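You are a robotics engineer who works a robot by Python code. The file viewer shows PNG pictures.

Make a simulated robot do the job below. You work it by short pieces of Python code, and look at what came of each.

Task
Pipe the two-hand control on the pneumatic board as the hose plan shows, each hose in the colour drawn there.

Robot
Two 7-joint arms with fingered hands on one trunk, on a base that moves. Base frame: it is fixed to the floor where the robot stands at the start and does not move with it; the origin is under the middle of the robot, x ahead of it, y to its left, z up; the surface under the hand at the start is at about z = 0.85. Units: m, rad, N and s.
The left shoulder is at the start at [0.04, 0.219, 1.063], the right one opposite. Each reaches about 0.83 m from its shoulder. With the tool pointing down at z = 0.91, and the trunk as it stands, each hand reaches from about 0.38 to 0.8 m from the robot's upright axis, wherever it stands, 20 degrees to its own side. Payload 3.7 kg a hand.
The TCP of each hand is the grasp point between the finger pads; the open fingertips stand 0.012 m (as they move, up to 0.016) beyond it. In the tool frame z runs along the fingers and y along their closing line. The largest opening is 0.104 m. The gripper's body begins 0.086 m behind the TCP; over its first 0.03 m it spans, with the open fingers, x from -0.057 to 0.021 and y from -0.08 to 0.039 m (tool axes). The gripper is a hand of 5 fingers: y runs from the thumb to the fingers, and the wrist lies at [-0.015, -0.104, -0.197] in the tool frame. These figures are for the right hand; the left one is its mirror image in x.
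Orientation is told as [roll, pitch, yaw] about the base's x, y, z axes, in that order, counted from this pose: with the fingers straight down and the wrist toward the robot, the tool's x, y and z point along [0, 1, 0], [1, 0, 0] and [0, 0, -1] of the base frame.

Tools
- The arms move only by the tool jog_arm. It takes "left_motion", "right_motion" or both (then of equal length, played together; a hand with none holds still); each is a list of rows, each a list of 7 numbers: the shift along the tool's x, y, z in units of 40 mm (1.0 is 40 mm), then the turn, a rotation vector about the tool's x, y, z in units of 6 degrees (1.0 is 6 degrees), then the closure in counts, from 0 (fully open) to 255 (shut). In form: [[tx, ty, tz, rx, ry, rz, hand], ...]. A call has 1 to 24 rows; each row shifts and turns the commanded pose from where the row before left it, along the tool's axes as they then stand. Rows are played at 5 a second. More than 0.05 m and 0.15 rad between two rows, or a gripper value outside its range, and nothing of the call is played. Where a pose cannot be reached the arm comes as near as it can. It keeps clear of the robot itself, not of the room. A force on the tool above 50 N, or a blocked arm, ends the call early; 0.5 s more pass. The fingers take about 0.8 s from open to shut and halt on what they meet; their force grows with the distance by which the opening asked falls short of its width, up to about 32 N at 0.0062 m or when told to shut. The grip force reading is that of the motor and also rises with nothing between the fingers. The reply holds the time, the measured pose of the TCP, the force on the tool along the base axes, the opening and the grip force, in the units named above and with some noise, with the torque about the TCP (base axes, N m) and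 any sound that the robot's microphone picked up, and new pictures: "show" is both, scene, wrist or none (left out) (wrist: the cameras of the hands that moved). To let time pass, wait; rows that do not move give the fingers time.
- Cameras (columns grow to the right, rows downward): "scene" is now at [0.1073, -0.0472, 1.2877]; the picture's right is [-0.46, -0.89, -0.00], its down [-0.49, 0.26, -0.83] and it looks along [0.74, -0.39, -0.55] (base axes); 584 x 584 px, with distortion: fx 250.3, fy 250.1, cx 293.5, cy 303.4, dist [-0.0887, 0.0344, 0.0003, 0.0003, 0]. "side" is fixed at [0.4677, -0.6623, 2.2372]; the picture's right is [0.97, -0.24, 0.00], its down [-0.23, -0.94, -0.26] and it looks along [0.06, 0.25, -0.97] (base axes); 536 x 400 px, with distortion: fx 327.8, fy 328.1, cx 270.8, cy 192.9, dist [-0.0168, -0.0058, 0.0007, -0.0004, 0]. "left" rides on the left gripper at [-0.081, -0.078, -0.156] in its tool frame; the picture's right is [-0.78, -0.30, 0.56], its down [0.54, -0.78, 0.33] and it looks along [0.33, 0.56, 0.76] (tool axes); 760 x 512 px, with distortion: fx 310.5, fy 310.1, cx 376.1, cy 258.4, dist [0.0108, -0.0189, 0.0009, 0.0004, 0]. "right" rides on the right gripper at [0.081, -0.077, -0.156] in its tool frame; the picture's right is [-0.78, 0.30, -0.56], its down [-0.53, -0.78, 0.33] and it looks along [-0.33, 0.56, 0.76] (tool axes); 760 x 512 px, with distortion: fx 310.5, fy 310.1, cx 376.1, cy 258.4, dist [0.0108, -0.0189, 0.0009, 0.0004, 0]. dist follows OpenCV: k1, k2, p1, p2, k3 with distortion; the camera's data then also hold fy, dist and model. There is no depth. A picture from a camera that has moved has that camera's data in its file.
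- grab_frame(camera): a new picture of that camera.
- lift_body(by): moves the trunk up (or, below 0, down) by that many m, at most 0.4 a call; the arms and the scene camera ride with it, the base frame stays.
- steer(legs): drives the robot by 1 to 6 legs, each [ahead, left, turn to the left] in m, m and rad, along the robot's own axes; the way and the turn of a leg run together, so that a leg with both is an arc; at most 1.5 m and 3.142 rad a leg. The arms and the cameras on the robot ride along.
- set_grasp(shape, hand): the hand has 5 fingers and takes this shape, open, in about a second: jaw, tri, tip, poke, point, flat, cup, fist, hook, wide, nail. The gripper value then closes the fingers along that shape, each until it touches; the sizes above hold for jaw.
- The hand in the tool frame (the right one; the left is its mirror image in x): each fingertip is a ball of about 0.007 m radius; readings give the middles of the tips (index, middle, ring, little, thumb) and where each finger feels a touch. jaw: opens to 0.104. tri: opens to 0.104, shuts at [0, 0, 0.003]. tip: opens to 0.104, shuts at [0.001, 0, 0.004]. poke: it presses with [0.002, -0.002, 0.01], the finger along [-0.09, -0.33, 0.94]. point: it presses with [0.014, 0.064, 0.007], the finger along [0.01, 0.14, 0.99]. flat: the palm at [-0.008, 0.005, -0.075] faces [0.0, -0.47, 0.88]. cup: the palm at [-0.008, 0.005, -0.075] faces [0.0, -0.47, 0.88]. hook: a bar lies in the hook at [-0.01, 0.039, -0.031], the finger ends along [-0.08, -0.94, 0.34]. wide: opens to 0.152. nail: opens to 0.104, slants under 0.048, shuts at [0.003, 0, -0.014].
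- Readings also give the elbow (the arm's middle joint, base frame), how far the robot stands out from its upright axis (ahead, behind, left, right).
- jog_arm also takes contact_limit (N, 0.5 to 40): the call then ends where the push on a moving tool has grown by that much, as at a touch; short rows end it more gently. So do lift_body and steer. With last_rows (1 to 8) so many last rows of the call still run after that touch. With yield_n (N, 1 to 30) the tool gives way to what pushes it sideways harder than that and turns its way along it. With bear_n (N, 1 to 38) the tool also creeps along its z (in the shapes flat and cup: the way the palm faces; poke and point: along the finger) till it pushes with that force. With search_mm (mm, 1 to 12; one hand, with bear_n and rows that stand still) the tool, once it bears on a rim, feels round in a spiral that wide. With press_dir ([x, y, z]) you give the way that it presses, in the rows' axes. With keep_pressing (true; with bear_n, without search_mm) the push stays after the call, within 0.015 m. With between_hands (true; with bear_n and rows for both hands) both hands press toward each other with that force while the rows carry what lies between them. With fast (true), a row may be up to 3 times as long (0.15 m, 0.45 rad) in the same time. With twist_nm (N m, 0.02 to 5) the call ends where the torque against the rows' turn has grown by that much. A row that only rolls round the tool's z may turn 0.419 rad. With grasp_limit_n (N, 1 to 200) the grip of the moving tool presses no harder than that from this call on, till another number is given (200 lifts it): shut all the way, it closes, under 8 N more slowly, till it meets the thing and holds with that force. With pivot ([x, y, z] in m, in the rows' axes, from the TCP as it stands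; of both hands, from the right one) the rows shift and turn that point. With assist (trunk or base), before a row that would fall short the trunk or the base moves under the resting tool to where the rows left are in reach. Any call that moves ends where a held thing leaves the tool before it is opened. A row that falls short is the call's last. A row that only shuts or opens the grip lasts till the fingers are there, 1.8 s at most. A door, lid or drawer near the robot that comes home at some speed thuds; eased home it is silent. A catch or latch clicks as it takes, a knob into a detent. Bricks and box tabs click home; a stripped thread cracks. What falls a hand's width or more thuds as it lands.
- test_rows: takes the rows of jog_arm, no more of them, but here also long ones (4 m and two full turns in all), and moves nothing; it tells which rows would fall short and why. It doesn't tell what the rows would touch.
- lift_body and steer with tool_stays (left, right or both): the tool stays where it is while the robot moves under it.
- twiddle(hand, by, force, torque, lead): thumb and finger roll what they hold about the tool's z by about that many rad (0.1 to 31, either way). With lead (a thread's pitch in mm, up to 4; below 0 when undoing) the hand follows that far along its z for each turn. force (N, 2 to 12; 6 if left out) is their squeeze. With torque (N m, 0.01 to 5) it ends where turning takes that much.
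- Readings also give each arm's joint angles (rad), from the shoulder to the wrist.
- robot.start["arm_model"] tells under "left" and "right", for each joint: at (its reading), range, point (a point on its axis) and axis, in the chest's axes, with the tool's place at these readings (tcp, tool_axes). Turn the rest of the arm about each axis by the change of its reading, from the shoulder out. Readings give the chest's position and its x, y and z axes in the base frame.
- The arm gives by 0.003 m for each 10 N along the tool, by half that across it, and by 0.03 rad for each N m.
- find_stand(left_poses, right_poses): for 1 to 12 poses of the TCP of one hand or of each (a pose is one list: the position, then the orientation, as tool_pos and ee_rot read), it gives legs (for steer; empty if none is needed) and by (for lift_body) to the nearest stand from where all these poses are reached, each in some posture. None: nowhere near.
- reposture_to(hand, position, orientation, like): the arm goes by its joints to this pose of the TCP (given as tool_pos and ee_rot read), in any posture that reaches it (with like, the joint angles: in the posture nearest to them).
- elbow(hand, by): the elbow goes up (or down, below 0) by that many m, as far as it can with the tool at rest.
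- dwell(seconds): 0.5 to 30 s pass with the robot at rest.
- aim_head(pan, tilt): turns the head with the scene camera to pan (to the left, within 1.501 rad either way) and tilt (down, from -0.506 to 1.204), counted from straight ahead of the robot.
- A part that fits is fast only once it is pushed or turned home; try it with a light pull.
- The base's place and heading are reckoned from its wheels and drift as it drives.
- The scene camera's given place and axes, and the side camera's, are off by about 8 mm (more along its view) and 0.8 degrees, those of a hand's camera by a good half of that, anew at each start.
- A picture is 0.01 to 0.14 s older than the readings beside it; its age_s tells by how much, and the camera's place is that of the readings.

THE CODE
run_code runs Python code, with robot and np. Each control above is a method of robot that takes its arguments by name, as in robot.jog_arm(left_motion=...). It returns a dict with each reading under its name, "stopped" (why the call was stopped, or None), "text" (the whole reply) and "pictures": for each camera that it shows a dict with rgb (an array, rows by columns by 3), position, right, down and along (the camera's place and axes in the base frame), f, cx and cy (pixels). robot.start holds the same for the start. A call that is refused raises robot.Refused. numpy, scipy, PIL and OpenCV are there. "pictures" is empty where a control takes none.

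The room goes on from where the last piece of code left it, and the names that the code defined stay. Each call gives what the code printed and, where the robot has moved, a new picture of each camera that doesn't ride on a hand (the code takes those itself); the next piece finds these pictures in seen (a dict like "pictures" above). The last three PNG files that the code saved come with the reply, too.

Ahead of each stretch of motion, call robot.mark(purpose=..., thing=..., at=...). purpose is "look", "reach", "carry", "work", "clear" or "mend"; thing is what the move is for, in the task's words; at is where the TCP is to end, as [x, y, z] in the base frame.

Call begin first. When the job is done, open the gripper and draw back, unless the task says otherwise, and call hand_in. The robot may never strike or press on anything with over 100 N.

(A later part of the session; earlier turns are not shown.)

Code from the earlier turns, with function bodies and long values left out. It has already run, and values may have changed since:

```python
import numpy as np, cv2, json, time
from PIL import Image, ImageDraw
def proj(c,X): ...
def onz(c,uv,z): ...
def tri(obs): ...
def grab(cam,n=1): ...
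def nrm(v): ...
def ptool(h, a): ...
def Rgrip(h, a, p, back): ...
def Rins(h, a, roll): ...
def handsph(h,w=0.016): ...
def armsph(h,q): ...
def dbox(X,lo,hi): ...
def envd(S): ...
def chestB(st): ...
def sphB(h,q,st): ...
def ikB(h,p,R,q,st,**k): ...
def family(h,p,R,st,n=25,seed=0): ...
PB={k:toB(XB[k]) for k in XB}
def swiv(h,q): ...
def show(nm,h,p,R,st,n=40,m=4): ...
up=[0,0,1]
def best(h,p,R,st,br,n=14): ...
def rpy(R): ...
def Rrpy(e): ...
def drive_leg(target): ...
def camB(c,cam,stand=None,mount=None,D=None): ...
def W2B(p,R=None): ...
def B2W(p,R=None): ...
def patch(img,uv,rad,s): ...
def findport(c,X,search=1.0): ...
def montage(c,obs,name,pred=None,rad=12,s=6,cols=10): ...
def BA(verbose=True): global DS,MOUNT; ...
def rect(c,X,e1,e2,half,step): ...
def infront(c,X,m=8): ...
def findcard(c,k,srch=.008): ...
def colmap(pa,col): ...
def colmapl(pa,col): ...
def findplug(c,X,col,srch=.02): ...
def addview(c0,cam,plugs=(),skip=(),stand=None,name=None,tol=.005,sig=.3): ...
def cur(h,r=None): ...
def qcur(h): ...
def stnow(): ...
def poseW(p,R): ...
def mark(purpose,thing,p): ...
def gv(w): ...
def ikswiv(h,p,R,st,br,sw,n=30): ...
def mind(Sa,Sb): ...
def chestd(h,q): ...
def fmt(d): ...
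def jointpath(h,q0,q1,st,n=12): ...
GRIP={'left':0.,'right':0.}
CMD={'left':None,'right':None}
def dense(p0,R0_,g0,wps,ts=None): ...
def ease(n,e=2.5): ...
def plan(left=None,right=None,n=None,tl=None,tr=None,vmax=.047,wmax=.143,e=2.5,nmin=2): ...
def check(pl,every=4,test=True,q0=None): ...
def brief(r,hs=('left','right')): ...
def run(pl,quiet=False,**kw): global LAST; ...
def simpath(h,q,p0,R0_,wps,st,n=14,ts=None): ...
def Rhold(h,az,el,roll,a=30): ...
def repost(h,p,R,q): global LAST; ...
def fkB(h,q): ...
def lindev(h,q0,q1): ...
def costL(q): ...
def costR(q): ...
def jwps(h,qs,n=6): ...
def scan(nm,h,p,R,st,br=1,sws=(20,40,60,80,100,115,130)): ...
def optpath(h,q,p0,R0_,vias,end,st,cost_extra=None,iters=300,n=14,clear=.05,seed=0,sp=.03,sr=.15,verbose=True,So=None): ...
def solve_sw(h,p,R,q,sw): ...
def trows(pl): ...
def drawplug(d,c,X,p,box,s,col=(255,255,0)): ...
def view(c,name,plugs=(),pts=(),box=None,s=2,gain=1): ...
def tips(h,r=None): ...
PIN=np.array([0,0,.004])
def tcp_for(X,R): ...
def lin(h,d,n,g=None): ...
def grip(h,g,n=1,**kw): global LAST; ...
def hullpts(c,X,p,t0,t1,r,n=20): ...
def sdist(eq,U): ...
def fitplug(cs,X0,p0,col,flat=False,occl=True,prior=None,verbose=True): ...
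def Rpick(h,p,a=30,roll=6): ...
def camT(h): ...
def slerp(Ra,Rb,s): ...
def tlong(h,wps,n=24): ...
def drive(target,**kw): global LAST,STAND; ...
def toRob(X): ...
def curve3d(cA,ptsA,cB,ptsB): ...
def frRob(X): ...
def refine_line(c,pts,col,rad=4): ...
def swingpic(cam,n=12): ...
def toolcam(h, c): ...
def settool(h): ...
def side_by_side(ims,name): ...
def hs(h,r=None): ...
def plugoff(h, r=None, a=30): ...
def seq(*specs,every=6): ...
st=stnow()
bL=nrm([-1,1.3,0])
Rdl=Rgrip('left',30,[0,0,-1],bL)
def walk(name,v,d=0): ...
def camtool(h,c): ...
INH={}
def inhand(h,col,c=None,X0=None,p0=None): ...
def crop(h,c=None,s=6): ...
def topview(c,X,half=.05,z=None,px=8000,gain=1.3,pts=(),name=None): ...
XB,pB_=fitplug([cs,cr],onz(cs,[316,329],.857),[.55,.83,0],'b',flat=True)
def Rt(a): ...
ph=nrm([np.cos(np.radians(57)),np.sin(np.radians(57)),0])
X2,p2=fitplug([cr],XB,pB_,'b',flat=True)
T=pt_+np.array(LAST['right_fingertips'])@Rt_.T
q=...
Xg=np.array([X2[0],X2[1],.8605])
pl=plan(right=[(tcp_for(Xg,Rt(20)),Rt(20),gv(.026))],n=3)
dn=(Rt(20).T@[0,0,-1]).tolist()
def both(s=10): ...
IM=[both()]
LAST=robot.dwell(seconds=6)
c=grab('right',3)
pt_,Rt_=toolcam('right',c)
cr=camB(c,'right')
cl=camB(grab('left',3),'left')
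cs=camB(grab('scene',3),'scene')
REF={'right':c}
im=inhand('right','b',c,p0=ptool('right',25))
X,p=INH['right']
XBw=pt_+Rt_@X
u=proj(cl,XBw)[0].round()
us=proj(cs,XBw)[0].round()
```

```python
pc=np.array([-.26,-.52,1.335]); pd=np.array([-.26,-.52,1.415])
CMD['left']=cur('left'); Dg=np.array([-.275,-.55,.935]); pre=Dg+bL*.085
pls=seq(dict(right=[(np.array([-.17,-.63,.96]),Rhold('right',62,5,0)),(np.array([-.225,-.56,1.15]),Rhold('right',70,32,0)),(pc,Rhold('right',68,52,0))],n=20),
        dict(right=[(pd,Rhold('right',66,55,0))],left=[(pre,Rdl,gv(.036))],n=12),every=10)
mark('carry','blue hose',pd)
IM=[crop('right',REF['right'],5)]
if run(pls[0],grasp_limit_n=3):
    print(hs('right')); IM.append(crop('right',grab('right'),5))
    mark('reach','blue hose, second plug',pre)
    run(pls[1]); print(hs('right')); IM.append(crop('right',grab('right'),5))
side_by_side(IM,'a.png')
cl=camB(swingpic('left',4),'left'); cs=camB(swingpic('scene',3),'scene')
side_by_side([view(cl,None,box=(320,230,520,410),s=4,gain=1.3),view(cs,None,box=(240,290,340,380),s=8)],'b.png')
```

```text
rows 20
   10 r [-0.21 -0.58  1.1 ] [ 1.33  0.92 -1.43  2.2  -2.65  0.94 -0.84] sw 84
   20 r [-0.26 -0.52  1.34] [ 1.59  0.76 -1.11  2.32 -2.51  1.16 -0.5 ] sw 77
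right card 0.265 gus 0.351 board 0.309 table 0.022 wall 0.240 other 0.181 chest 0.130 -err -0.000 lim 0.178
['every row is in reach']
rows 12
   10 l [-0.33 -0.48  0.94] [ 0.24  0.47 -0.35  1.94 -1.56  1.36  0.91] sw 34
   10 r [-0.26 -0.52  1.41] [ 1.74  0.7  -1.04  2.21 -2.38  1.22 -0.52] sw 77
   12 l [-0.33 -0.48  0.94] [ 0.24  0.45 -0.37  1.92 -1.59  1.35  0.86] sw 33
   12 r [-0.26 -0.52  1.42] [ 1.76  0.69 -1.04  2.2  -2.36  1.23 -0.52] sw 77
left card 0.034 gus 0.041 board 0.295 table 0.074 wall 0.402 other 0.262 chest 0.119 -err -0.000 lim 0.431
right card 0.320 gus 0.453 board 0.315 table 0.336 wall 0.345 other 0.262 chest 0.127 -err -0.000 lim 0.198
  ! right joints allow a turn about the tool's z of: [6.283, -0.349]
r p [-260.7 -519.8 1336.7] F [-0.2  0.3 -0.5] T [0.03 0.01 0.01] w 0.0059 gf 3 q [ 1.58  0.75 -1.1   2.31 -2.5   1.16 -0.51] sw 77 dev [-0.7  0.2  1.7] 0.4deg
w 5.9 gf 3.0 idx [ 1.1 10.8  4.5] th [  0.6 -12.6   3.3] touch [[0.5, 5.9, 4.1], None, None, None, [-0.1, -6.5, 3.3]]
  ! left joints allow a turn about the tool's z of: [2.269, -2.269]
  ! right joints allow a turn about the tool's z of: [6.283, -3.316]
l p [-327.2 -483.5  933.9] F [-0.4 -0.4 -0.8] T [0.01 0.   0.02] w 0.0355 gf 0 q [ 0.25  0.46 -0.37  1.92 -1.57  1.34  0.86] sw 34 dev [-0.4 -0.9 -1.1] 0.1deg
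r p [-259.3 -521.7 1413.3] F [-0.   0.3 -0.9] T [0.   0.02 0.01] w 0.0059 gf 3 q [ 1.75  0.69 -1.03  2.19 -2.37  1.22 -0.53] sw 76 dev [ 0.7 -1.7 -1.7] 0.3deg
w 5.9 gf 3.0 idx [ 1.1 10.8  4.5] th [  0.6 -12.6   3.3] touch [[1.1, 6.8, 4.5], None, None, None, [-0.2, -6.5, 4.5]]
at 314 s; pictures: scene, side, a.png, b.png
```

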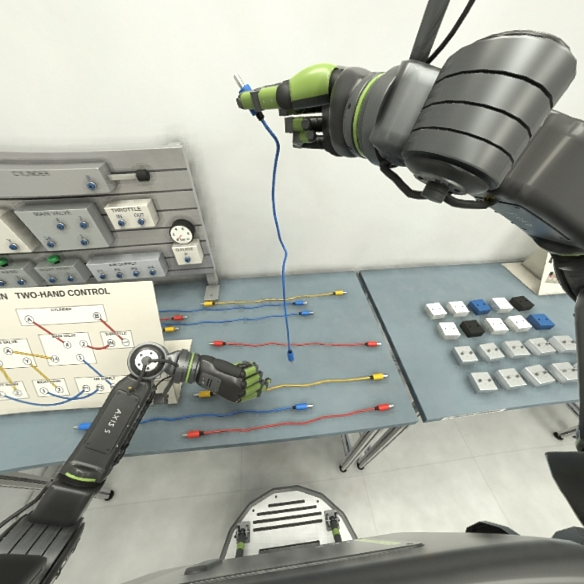

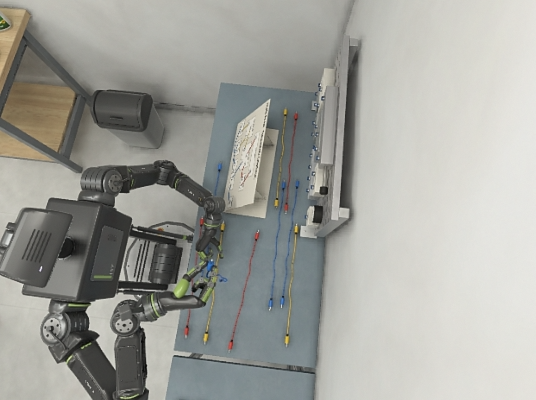

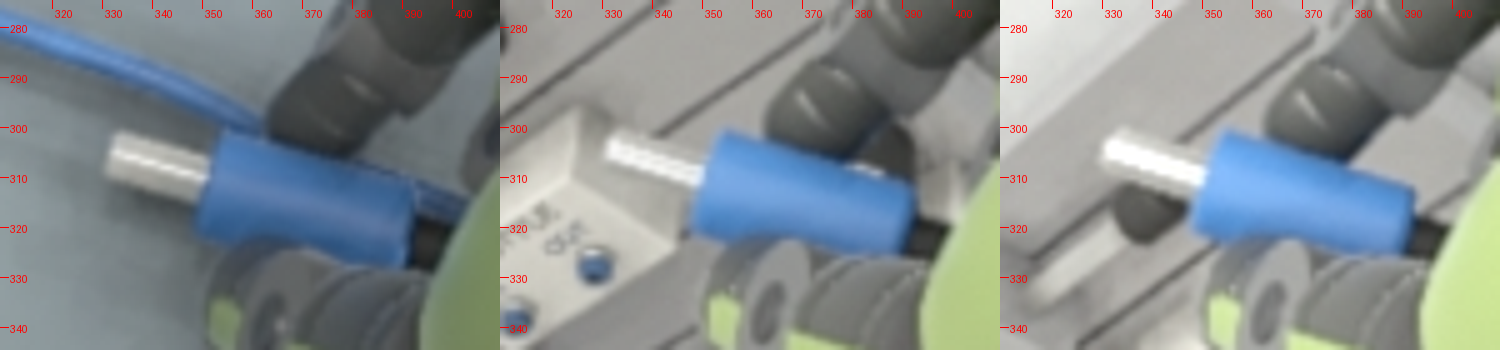

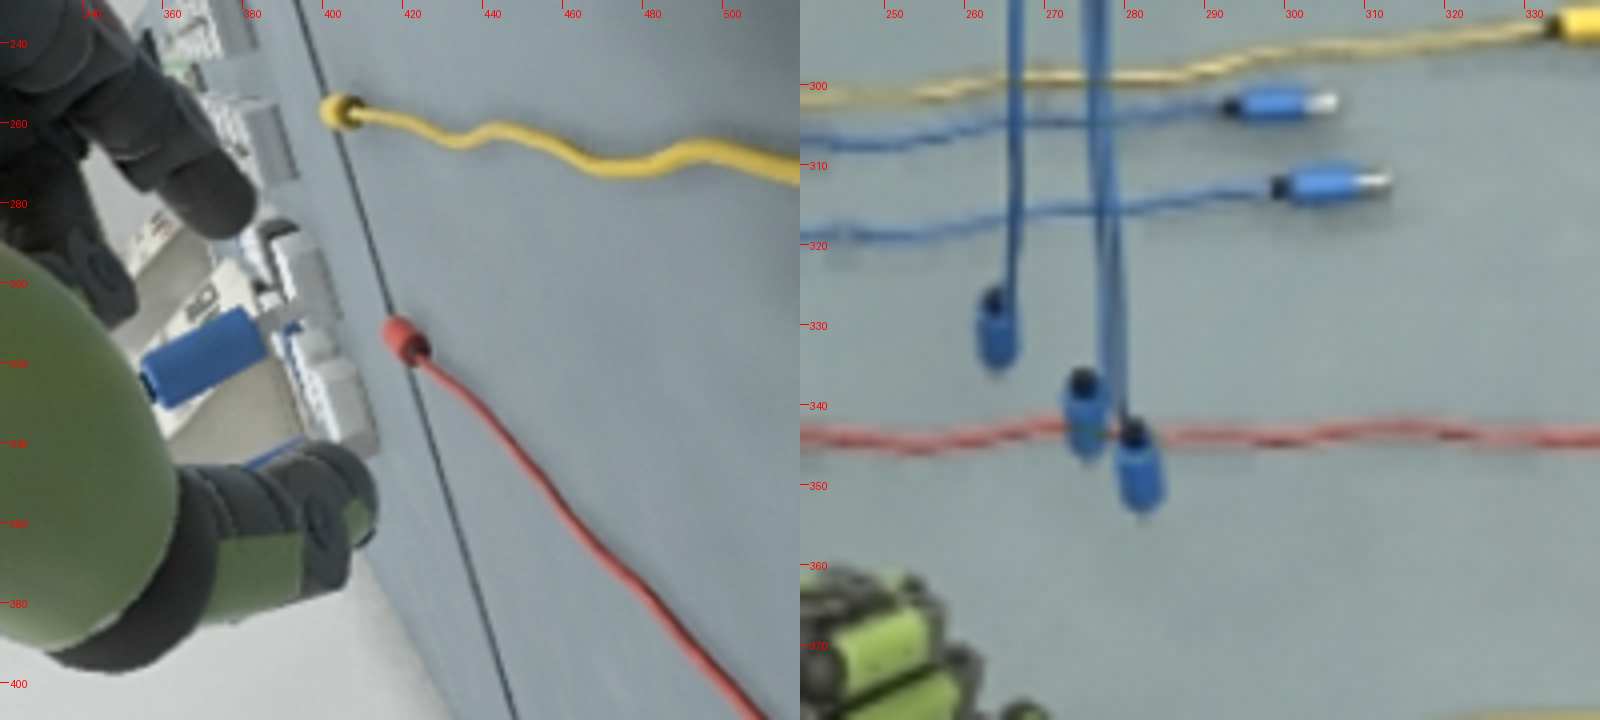

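```python
LAST=robot.dwell(seconds=10); print(hs('right'),LAST['right_mean force'])
IM=[crop('right',grab('right'),5)]
fs=[];fl=[]
for i in range(4):
    LAST=robot.dwell(seconds=.5); fs.append(grab('scene')); fl.append(grab('left'))
def minimg(fr): c=dict(fr[-1]); c['rgb']=np.min([f['rgb'] for f in fr],0); return c
cl=camB(minimg(fl),'left'); cs=camB(minimg(fs),'scene')
side_by_side(IM,'a.png')
side_by_side([view(cl,None,box=(320,230,520,410),s=4,gain=1.3),view(cs,None,box=(240,290,340,380),s=8)],'b.png')
```

```text
w 5.8 gf 3.1 idx [ 1.1 10.8  4.5] th [  0.6 -12.6   3.3] touch [[0.2, 7.6, 4.9], None, None, None, [-0.1, -7.4, 4.1]] [-0.04, -0.04, -0.28]
at 332 s; pictures: scene, side, a.png, b.png
```

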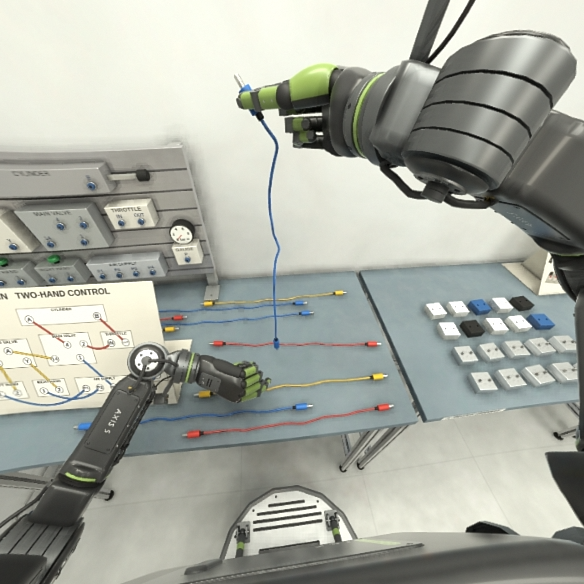

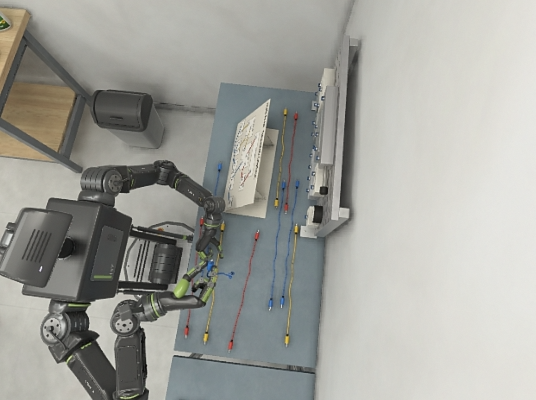

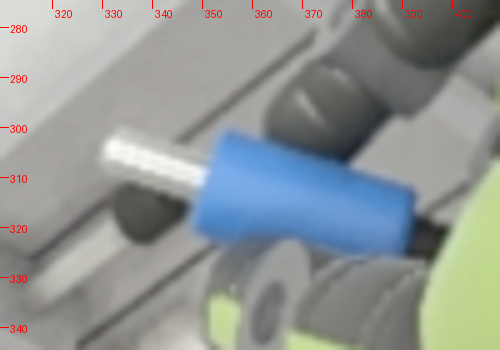

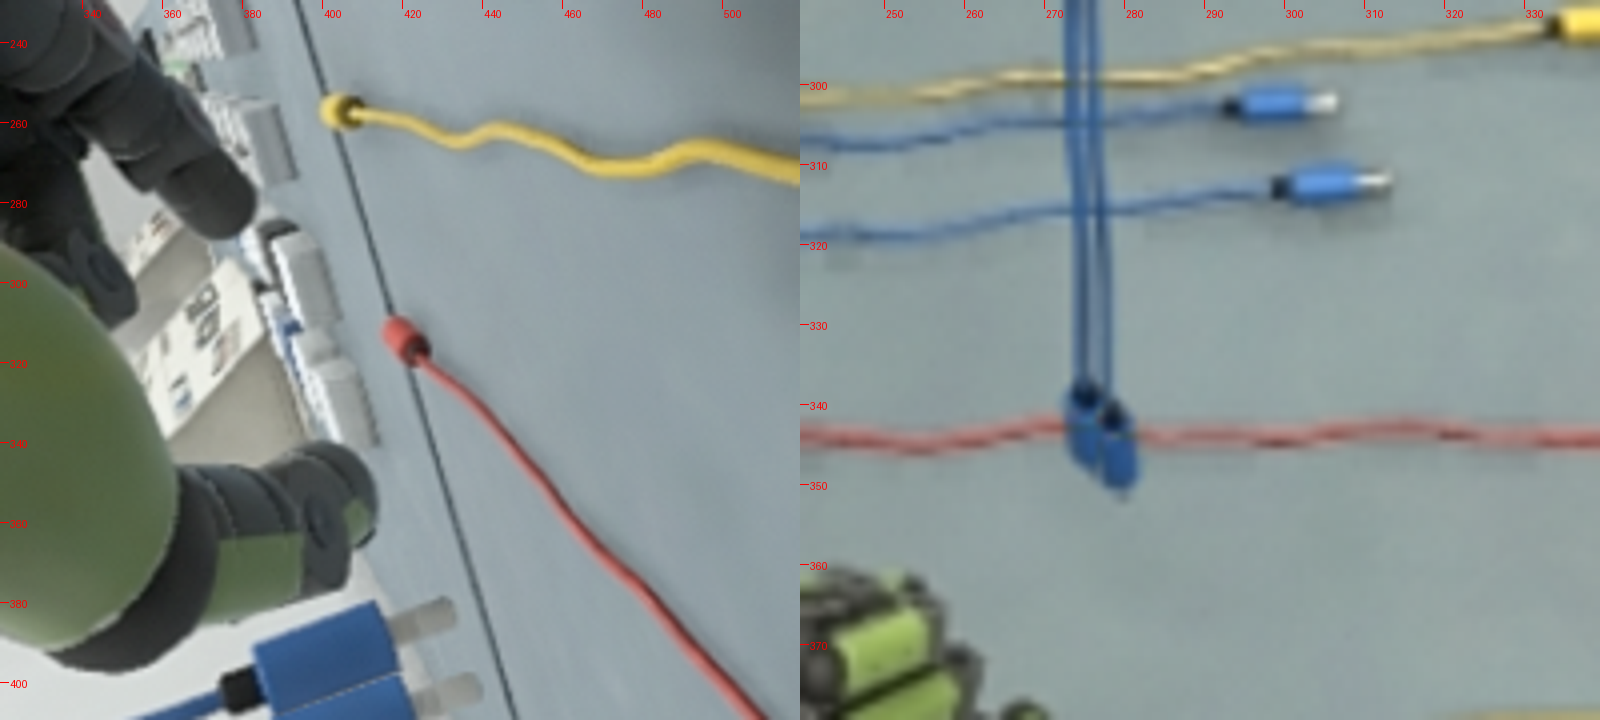

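```python
LAST=robot.dwell(seconds=8)
fl=[];fs=[]
for i in range(3):
    LAST=robot.dwell(seconds=.5); fl.append(grab('left')); fs.append(grab('scene'))
Xs=[]
for a,b in zip(fl,fs):
    ca,cb=camB(a,'left'),camB(b,'scene'); X0=tri([(ca,[402,404]),(cb,[277,345])])
    Xs.append(fitplug([ca,cb],X0,[0,0,-1],'b',occl=False))
XA=np.mean([x[0] for x in Xs],0); pA=nrm(np.mean([x[1] for x in Xs],0)); print(XA,pA,hs('right'))
cl=camB(minimg(fl),'left'); cs=camB(minimg(fs),'scene')
side_by_side([view(cl,None,plugs=[(XA,pA)],box=(340,360,460,450),s=6,gain=1.3),view(cs,None,plugs=[(XA,pA)],box=(257,330,297,360),s=18)],'b.png')
```

```text
plug [-252.1 -527.4  934.8] [-0.032  0.029 -0.999] rms 0.08
plug [-252.1 -527.4  934.8] [-0.031  0.029 -0.999] rms 0.08
plug [-252.1 -527.4  934.8] [-0.03   0.029 -0.999] rms 0.08
[-0.252 -0.527  0.935] [-0.031  0.029 -0.999] w 5.8 gf 3.2 idx [ 1.1 10.8  4.5] th [  0.6 -12.6   3.3] touch [[1.2, 6.1, 4.6], None, None, None, [-0.1, -7.1, 4.5]]
at 341 s; pictures: scene, side, b.png
```

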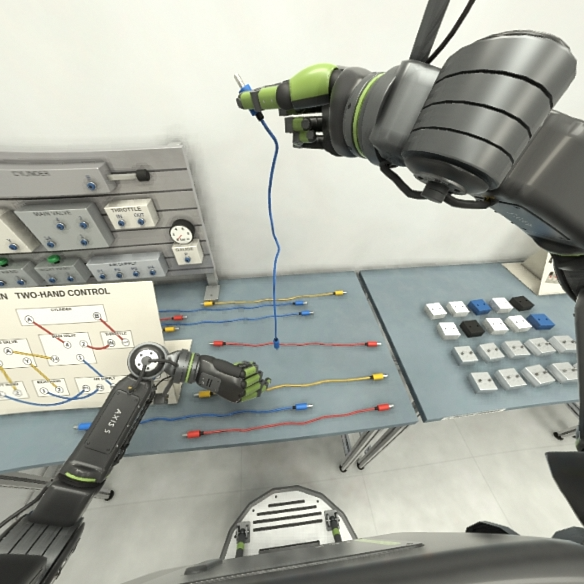

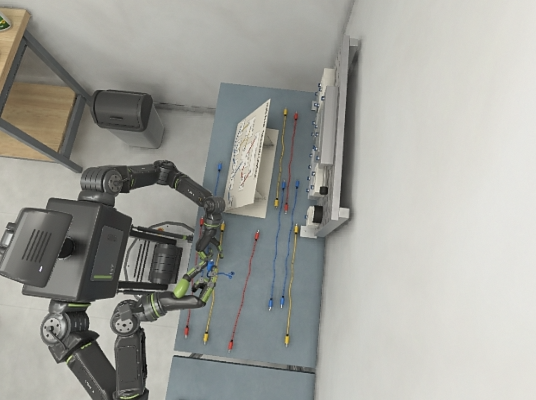

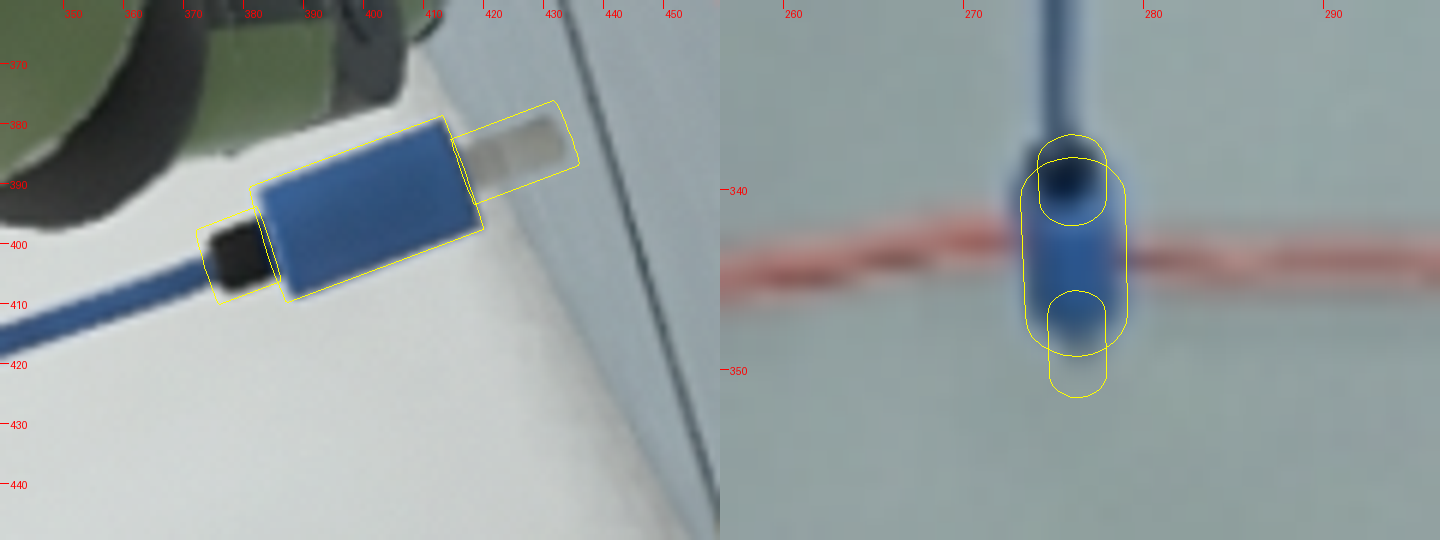

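```python
HB=.0127
settool('left'); bL=nrm([-1,1.1,0]); Rdl=Rgrip('left',30,pA,bL); bb=-Rdl@np.array([.5,0,.866]); print(bb)
tg=tcp_for(XA-pA*.002,Rdl)
pl=plan(left=[(tg+bb*.06,Rdl,gv(.03)),(tg+bb*.02,Rdl,gv(.028))],n=7); Q=check(pl,0,test=False)
```

```text
[-0.672  0.739  0.042]
rows 7
left card 0.009 gus 0.041 board 0.248 table 0.075 wall 0.355 other 0.318 chest 0.100 -err -0.000 lim 0.607
at 341 s; pictures: none, as the robot has not moved
```

```python
for k in (.9,.7,.5):
    bL=nrm([-1,k,0]); Rdl=Rgrip('left',30,pA,bL); bb=-Rdl@np.array([.5,0,.866]); tg=tcp_for(XA-pA*.002,Rdl)
    pl=plan(left=[(tg+bb*.055,Rdl,gv(.03)),(tg+bb*.0,Rdl,gv(.028))],n=7); Q=check(pl,7,test=False)
```

```text
rows 7
   7 l [-0.25 -0.53  0.94] [ 0.4   0.31 -0.46  1.77 -1.79  1.23  1.04] sw 28
left card 0.025 gus 0.043 board 0.253 table 0.075 wall 0.349 other 0.317 chest 0.091 -err -0.000 lim 0.562
rows 7
   7 l [-0.25 -0.53  0.94] [ 0.34  0.3  -0.46  1.85 -1.93  1.16  1.17] sw 26
left card 0.038 gus 0.044 board 0.275 table 0.075 wall 0.350 other 0.317 chest 0.088 -err -0.000 lim 0.471
rows 8
   7 l [-0.26 -0.52  0.94] [ 0.25  0.28 -0.45  1.98 -2.13  1.1   1.33] sw 23
   8 l [-0.26 -0.53  0.94] [ 0.27  0.27 -0.46  1.94 -2.13  1.09  1.32] sw 23
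left card 0.038 gus 0.044 board 0.299 table 0.075 wall 0.352 other 0.316 chest 0.081 -err -0.000 lim 0.376
at 341 s; pictures: none, as the robot has not moved
```

```python
bL=nrm([-1,.75,0]); Rdl=Rgrip('left',30,pA,bL); bb=-Rdl@np.array([.5,0,.866]); tg=tcp_for(XA-pA*.002,Rdl)
pl=plan(left=[(tg+bb*.055,Rdl,gv(.03)),(tg+bb*.02,Rdl,gv(.028))],n=7)
mark('reach','blue hose, second plug',tg)
run(pl)
c=grab('left',2); CMD['left']=toolcam('left',c); cl=camB(c,'left'); cs=camB(grab('scene',2),'scene'); cr=camB(grab('right',1),'right')
X2,p2=fitplug([cl,cs],XA,pA,'b')
pt_,Rt_=CMD['left']; print('in tool',(Rt_.T@(X2-pt_)*1000).round(1)); T=pt_+np.array(LAST['left_fingertips'])@Rt_.T; print(hs('left'))
side_by_side([view(cl,None,plugs=[(X2,p2)],pts=[T[0],T[4]],box=(340,270,460,360),s=6,gain=1.3),view(cs,None,plugs=[(X2,p2)],pts=[T[0],T[4]],box=(247,325,307,370),s=12)],'b.png')
```

```text
! left joints allow a turn about the tool's z of: [3.316, -1.571]
l p [-270.3 -513.7  940.3] F [-0.3 -0.1  0.9] T [ 0.   -0.03  0.04] w 0.0285 gf 0 q [ 0.31  0.34 -0.43  1.91 -1.88  1.19  1.15] sw 27 dev [ 0.4 -0.2  0.5] 0.3deg
plug [-248.9 -532.1  934.4] [ 0.03  -0.079 -0.996] rms 0.22
in tool [10.4  2.  27.5]
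w 28.5 gf 0.1 idx [ 0.  22.1  4. ] th [ -0.3 -22.    2.9] touch None
at 343 s; pictures: scene, side, b.png
```

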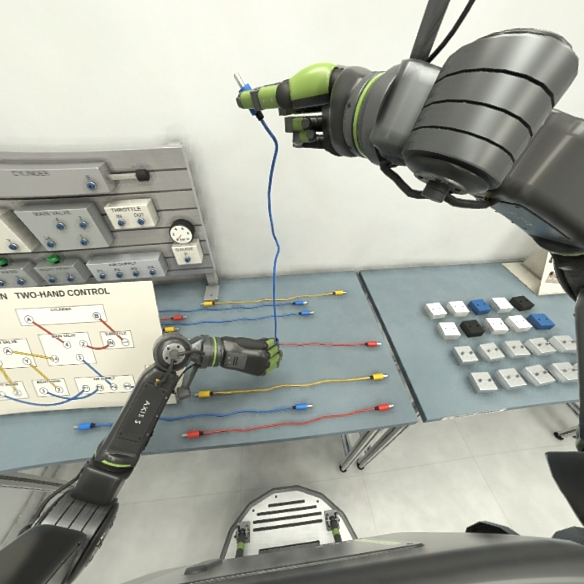

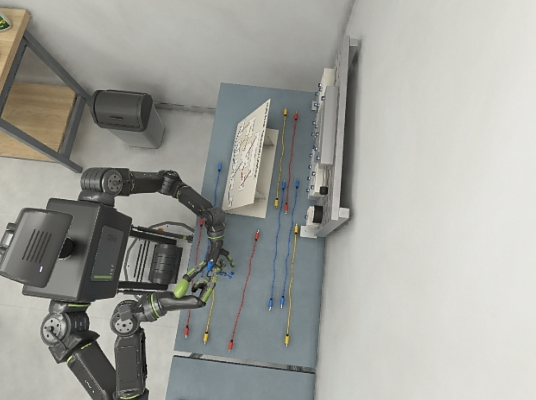

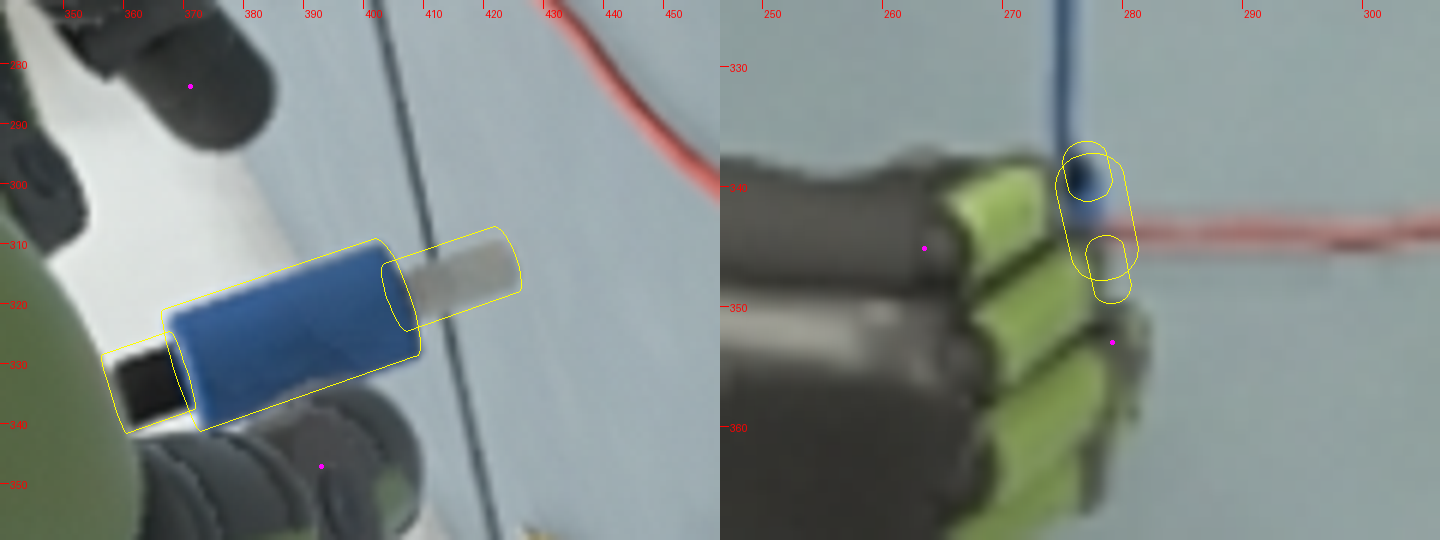

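```python
cl0=camB(fl[-1],'left'); cs0=camB(fs[-1],'scene')
for cams in ([cl0,cl],[cl,cs0],[cl0,cl,cs0],[cl]):
    X2,p2=fitplug(cams,XA,pA,'b',prior=(lambda X,p:(p-pA)*30) if len(cams)==1 else None); print('   in tool',(Rt_.T@(X2-pt_)*1000).round(1),'depth %.1f'%((X2-pt_-Rt_@PIN)@-bb*1000))
csd=camB(grab('side',4),'side'); u=proj(csd,XA)[0].round(); view(csd,'a.png',plugs=[(XA,pA)],pts=[T[0],T[4]],box=(u[0]-30,u[1]-30,u[0]+20,u[1]+20),s=14,gain=1.3)
```

```text
plug [-253.5 -524.6  934.8] [-0.069  0.091 -0.994] rms 0.10
   in tool [ 6.4 -1.3 20.3] depth 17.3
plug [-252.  -527.1  934.8] [-0.053  0.058 -0.997] rms 0.13
   in tool [ 7.8 -0.3 22.6] depth 20.0
plug [-252.4 -526.5  934.7] [-0.067  0.085 -0.994] rms 0.11
   in tool [ 7.4 -0.4 22.1] depth 19.4
plug [-253.7 -524.3  935.2] [-0.038  0.033 -0.999] rms 0.13
   in tool [ 6.6 -1.5 19.8] depth 17.0
at 343 s; pictures: a.png
```

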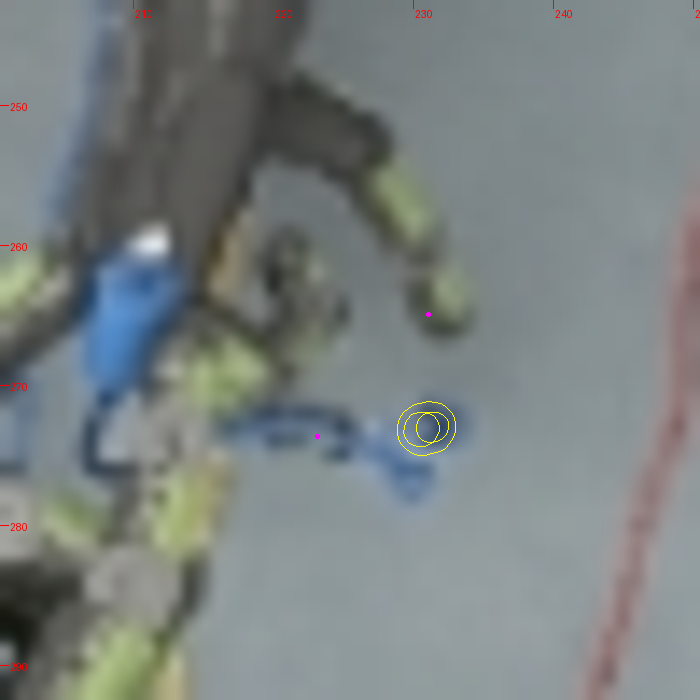

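```python
X2=np.array([-.2521,-.5270,.9348])
tg=tcp_for(X2-pA*.004,Rdl)
pl=plan(left=[(tg,Rdl,gv(.024))],n=4); run(pl)
c=grab('left',1); pt_,Rt_=toolcam('left',c); print('err',(Rt_.T@(tg-pt_)*1000).round(1))
IM=[crop('left',c,5)]
grip('left',255,1,grasp_limit_n=3); print(hs('left'),plugoff('left'))
c=grab('left',2); REF['left']=c; IM.append(crop('left',c,5)); IM.append(crop('right',None,5))
side_by_side(IM,'a.png')
```

```text
! left joints allow a turn about the tool's z of: [3.491, -1.396]
l p [-253.4 -524.7  941. ] F [ 0.  -0.1  0. ] T [-0.03  0.02 -0.01] w 0.0227 gf 0 q [ 0.36  0.3  -0.45  1.84 -1.89  1.18  1.14] sw 26 dev [1.3 0.4 0.1] 0.1deg
err [ 0.5 -0.2 -0.7]
  ! left joints allow a turn about the tool's z of: [3.491, -1.396]
l p [-253.4 -524.4  940.9] F [ 0.1 -0.4  0.8] T [ 0.03  0.04 -0.02] w 0.0000 gf 3 q [ 0.36  0.3  -0.45  1.84 -1.89  1.18  1.14] sw 26 dev [ 1.3  0.7 -0. ] 0.3deg
   tips [-0.002, 0.0037, 0.0035] [0.0006, -0.0069, 0.003] touch None
w 0.0 gf 3.1 idx [-2.   3.7  3.5] th [ 0.6 -6.9  3. ] touch None None
at 348 s; pictures: scene, side, a.png
```

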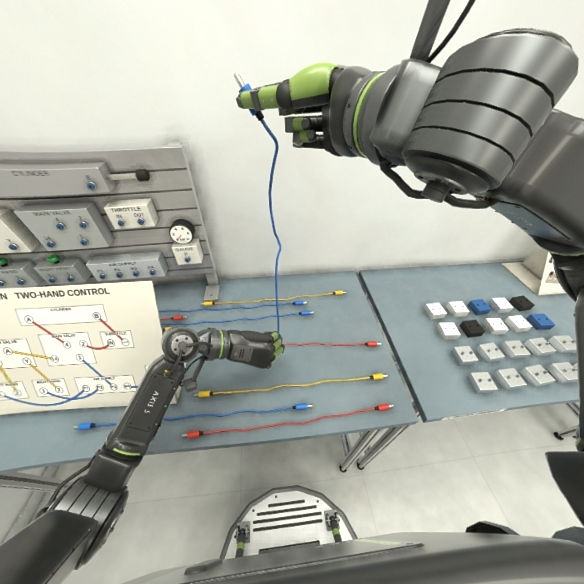

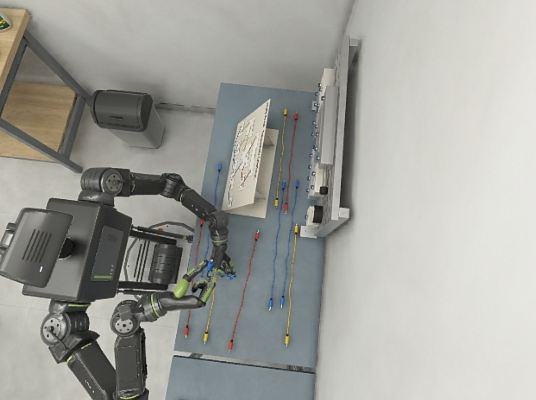

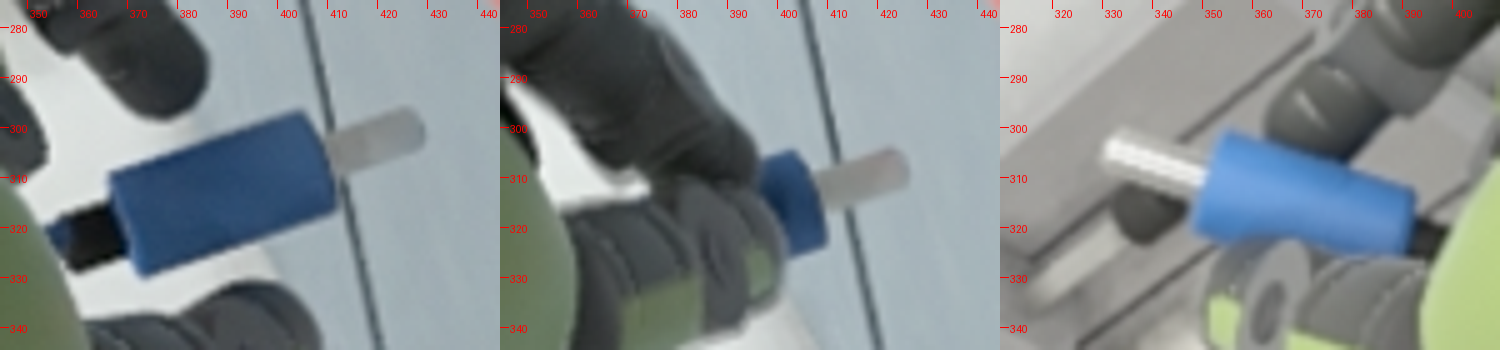

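```python
mark('mend','blue hose, second plug',tg-bb*.0045)
rows=lin('left',-bb*.0045+pA*.001,8); rows['left']['rows'][:,6]=[gv(w) for w in (.004,.008,.011,.014,.017,.020,.020,.020)]
run(rows); LAST=robot.dwell(seconds=3)
fl=[]
for i in range(3): LAST=robot.dwell(seconds=.5); fl.append(grab('left'))
print(hs('left'),hs('right'))
side_by_side([crop('left',f,5) for f in fl],'a.png')
```

```text
! left joints allow a turn about the tool's z of: [3.491, -1.396]
l p [-250.1 -527.8  939.5] F [ 0.1 -0.1  0.6] T [0.   0.   0.01] w 0.0192 gf 0 q [ 0.37  0.3  -0.45  1.82 -1.89  1.18  1.13] sw 26 dev [ 1.1  0.  -0.3] 0.1deg
w 19.2 gf 0.0 idx [-0.5 17.2  3.8] th [  0.6 -18.3   3.2] touch None w 5.8 gf 3.3 idx [ 1.1 10.8  4.5] th [  0.6 -12.6   3.3] touch [[1.9, 8.1, 5.0], None, None, None, [-0.3, -6.5, 4.1]]
at 356 s; pictures: scene, side, a.png
```

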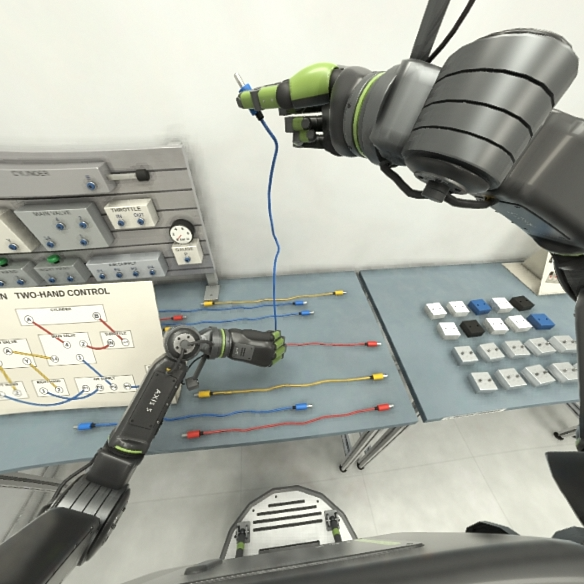

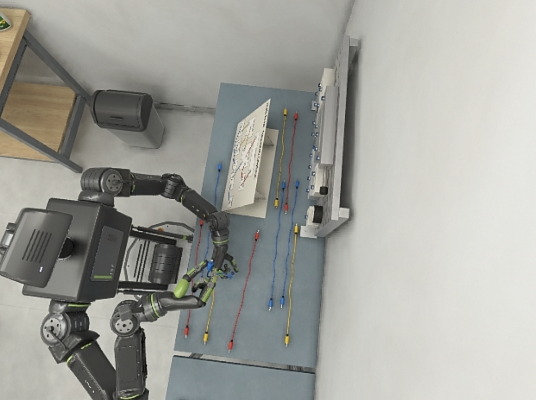

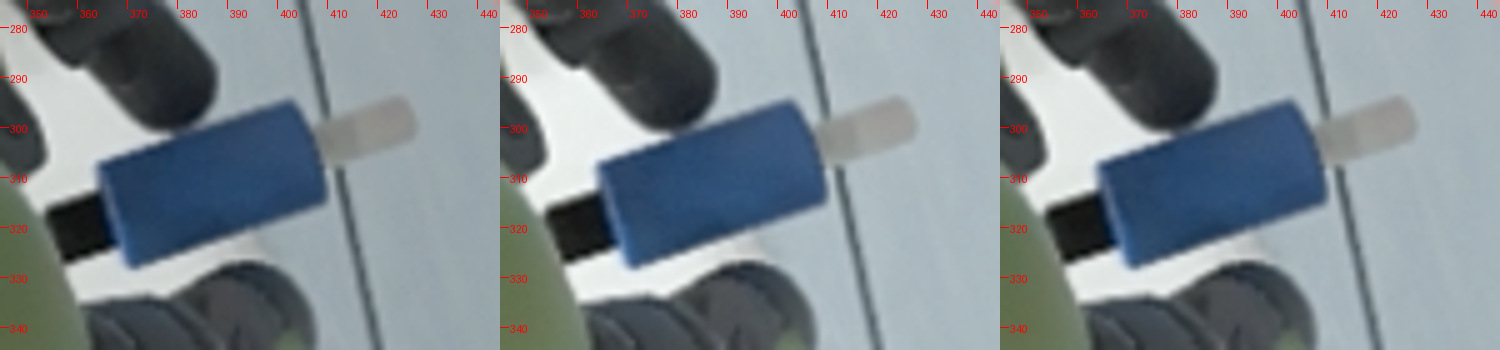

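```python
grip('left',255,1,grasp_limit_n=3); print(hs('left'),plugoff('left'))
c=grab('left',2); REF['left']=c
tt=[]
for i in range(3):
    LAST=robot.dwell(seconds=.5); tt.append(plugoff('left')); print(hs('left'))
print(tt)
side_by_side([crop('left',c,5),crop('left',None,5),crop('right',None,5)],'a.png')
```

```text
! left joints allow a turn about the tool's z of: [3.491, -1.396]
l p [-250.3 -527.5  939.3] F [-0.3  0.1  0.7] T [0.   0.02 0.  ] w 0.0104 gf 3 q [ 0.37  0.3  -0.45  1.82 -1.89  1.18  1.13] sw 26 dev [ 0.9  0.3 -0.5] 0.3deg
   tips [-0.0009, 0.012, 0.0039] [-0.001, -0.0134, 0.0027] touch [[-0.002, 0.0076, 0.0035], None, None, None, [-0.0007, -0.007, 0.0017]]
w 10.4 gf 2.7 idx [-0.9 12.   3.9] th [ -1.  -13.4   2.7] touch [[-2.0, 7.6, 3.5], None, None, None, [-0.7, -7.0, 1.7]] -0.0018253987531677898
w 10.1 gf 3.0 idx [-0.9 12.   3.9] th [ -1.  -13.4   2.7] touch [[-1.2, 6.6, 3.6], None, None, None, [-0.7, -7.2, 1.1]]
w 10.1 gf 2.9 idx [-0.9 12.   3.9] th [ -1.  -13.4   2.7] touch [[-1.4, 5.8, 3.2], None, None, None, [-1.1, -6.5, 0.8]]
w 10.1 gf 3.1 idx [-0.9 12.   3.9] th [ -1.  -13.4   2.7] touch [[-0.7, 5.5, 2.8], None, None, None, [-1.2, -7.5, 0.5]]
[-0.001862771623234453, -0.002888678546988159, -0.003235340187722997]
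at 358 s; pictures: scene, side, a.png
```

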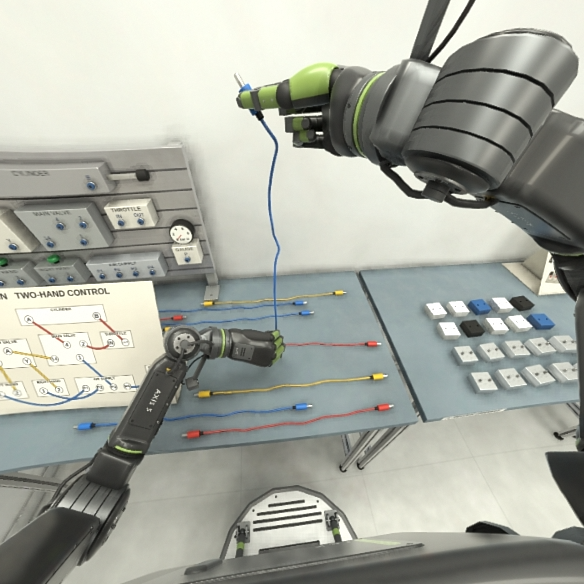

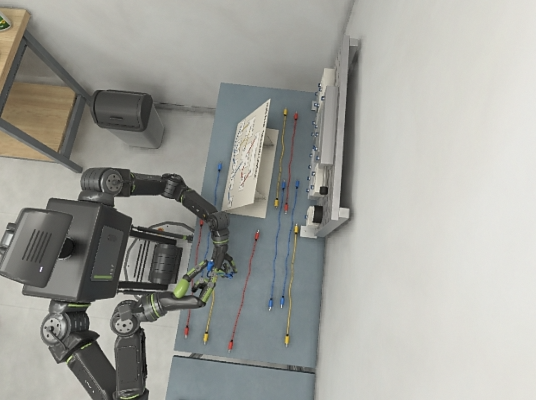

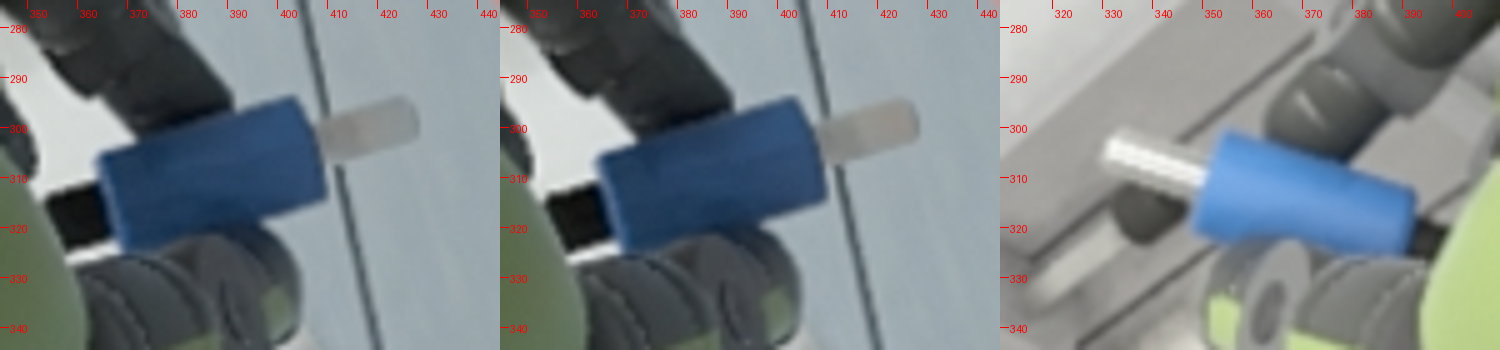

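```python
for stt in [(-.71,.03,.17,1.229),(-.70,.10,.0,1.229),(-.74,.10,.0,1.229)]:
    print('STAND',stt)
    for h,k in (('left','L1'),('right','P1')):
        for roll in (20,35):
            R=Rins(h,30,roll); scan('%s roll %d'%(k,roll),h,tcp_for(PB[k]+[-.03,0,0],R),R,stt,sws=(40,70,90,110))
```

```text
STAND (-0.71, 0.03, 0.17, 1.229)
L1 roll 20 left
    43 [ 1.17  0.07 -0.79  0.88 -2.84  1.53 -0.99] board 0.028 chest 0.10
    71 [ 1.34  0.18 -1.26  0.88 -2.42  1.42 -0.8 ] board 0.028 chest 0.12
    92 [ 1.49  0.2  -1.63  0.88 -2.11  1.29 -0.69] board 0.028 chest 0.12
   109 [ 1.61  0.17 -1.92  0.88 -1.86  1.18 -0.64] board 0.028 chest 0.12
L1 roll 35 left
    41 [ 1.16  0.15 -0.73  0.89 -2.61  1.46 -1.  ] board 0.029 chest 0.11
    70 [ 1.33  0.27 -1.22  0.89 -2.19  1.3  -0.83] board 0.029 chest 0.13
    91 [ 1.49  0.29 -1.6   0.89 -1.88  1.16 -0.76] board 0.029 chest 0.13
   110 [ 1.63  0.26 -1.94  0.89 -1.6   1.01 -0.73] board 0.029 chest 0.13
P1 roll 20 right
    47 [ 1.09  0.21 -0.83  1.16 -2.84  1.8  -0.64] card -0.007 chest 0.11
    69 [ 1.27  0.32 -1.22  1.16 -2.48  1.7  -0.44] card 0.005 chest 0.13
    89 [ 1.46  0.35 -1.57  1.16 -2.19  1.56 -0.3 ] card 0.011 chest 0.14
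   109 [ 1.66  0.32 -1.94  1.16 -1.9   1.38 -0.21] card 0.011 chest 0.13
P1 roll 35 right
    40 [ 1.    0.28 -0.66  1.27 -2.73  1.71 -0.63] card -0.009 chest 0.11
    70 [ 1.26  0.46 -1.2   1.27 -2.29  1.52 -0.36] card 0.008 chest 0.15
    90 [ 1.47  0.49 -1.58  1.27 -2.04  1.34 -0.25] card 0.017 chest 0.15
   109 [ 1.68  0.46 -1.95  1.27 -1.79  1.15 -0.17] card 0.017 chest 0.15
STAND (-0.7, 0.1, 0.0, 1.229)
L1 roll 20 left
    45 [ 1.07  0.22 -0.8   1.18 -2.84  1.72 -0.81] board 0.028 chest 0.11
    71 [ 1.29  0.35 -1.24  1.18 -2.45  1.6  -0.58] board 0.028 chest 0.14
    91 [ 1.48  0.38 -1.61  1.18 -2.17  1.45 -0.45] board 0.028 chest 0.14
   111 [ 1.68  0.33 -1.98  1.18 -1.9   1.27 -0.36] board 0.028 chest 0.14
L1 roll 35 left
    40 [ 1.02  0.29 -0.67  1.23 -2.66  1.63 -0.8 ] board 0.029 chest 0.12
    70 [ 1.26  0.46 -1.19  1.23 -2.26  1.44 -0.57] board 0.029 chest 0.15
    89 [ 1.47  0.5  -1.56  1.23 -2.01  1.27 -0.46] board 0.029 chest 0.16
   111 [ 1.7   0.45 -1.98  1.23 -1.73  1.06 -0.39] board 0.029 chest 0.15
P1 roll 20 right
    46 [ 1.1   0.15 -0.84  1.12 -2.84  1.73 -0.76] card -0.005 chest 0.10
    70 [ 1.3   0.26 -1.25  1.12 -2.46  1.61 -0.55] card 0.007 chest 0.12
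    91 [ 1.48  0.28 -1.61  1.12 -2.16  1.47 -0.42] card 0.012 chest 0.13
   109 [ 1.65  0.25 -1.93  1.12 -1.91  1.31 -0.34] card 0.011 chest 0.13
P1 roll 35 right
    41 [ 1.04  0.22 -0.71  1.19 -2.67  1.63 -0.74] card -0.004 chest 0.11
    71 [ 1.28  0.38 -1.22  1.19 -2.26  1.45 -0.51] card 0.010 chest 0.14
    91 [ 1.48  0.41 -1.6   1.19 -1.99  1.27 -0.4 ] card 0.018 chest 0.14
   111 [ 1.68  0.37 -1.97  1.19 -1.73  1.08 -0.34] card 0.018 chest 0.14
STAND (-0.74, 0.1, 0.0, 1.229)
L1 roll 20 left
    45 [ 1.18  0.13 -0.8   0.88 -2.84  1.58 -0.87] board 0.028 chest 0.11
    69 [ 1.33  0.22 -1.22  0.88 -2.46  1.49 -0.71] board 0.028 chest 0.12
    91 [ 1.48  0.25 -1.6   0.88 -2.15  1.37 -0.6 ] board 0.028 chest 0.13
   109 [ 1.62  0.22 -1.93  0.88 -1.87  1.23 -0.53] board 0.028 chest 0.13
L1 roll 35 left
    39 [ 1.13  0.21 -0.68  0.94 -2.67  1.51 -0.88] board 0.029 chest 0.12
    70 [ 1.32  0.34 -1.21  0.94 -2.22  1.35 -0.69] board 0.029 chest 0.14
    91 [ 1.49  0.37 -1.6   0.94 -1.93  1.2  -0.61] board 0.029 chest 0.14
   109 [ 1.63  0.34 -1.93  0.94 -1.66  1.05 -0.57] board 0.029 chest 0.14
P1 roll 20 right
    45 [ 1.21  0.05 -0.84  0.81 -2.84  1.57 -0.83] card 0.005 chest 0.10
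    69 [ 1.34  0.13 -1.23  0.81 -2.47  1.49 -0.68] card 0.012 chest 0.11
    90 [ 1.48  0.15 -1.6   0.81 -2.14  1.38 -0.58] card 0.013 chest 0.12
   110 [ 1.61  0.13 -1.93  0.81 -1.85  1.25 -0.52] card 0.012 chest 0.11
P1 roll 35 right
    40 [ 1.15  0.14 -0.72  0.9  -2.68  1.5  -0.83] card 0.005 chest 0.11
    69 [ 1.33  0.26 -1.21  0.9  -2.25  1.36 -0.65] card 0.014 chest 0.12
    90 [ 1.48  0.28 -1.59  0.9  -1.95  1.22 -0.57] card 0.020 chest 0.13
   109 [ 1.62  0.26 -1.92  0.9  -1.67  1.08 -0.53] card 0.020 chest 0.13
at 358 s; pictures: none, as the robot has not moved
```

```python
im=view(csd,None,box=(40,50,340,380),s=3,gain=1.4); d=ImageDraw.Draw(im)
def circ(c0_,r,z,col):
    a=np.linspace(0,2*np.pi,60); U=(proj(csd,np.c_[c0_[0]+r*np.cos(a),c0_[1]+r*np.sin(a),a*0+z])+.5-[40,50])*3; d.line([tuple(u) for u in U],fill=col)
circ(st,.292,.15,(255,0,0)); circ((-.71,.08),.292,.15,(0,255,0)); circ((-.71,.08),.292,.6,(0,0,255))
for z in (0,.6): print(z,[onz(csd,u,z).round(2) for u in ([165,130],[150,97],[138,125],[95,122],[160,150])])
im.save('a.png'); print(LAST['stands out'],robot.start['stands out'])
```

```text
0 [array([-0.99,  0.44,  0.  ]), array([-1.16,  0.7 ,  0.  ]), array([-1.2 ,  0.45,  0.  ]), array([-1.53,  0.44,  0.  ]), array([-1.  ,  0.28,  0.  ])]
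0.6 [array([-0.76,  0.18,  0.6 ]), array([-0.88,  0.37,  0.6 ]), array([-0.91,  0.19,  0.6 ]), array([-1.15,  0.18,  0.6 ]), array([-0.76,  0.06,  0.6 ])]
[0.493, 0.29, 0.371, 0.482] [0.501, 0.399, 0.287, 0.482]
at 358 s; pictures: a.png
```

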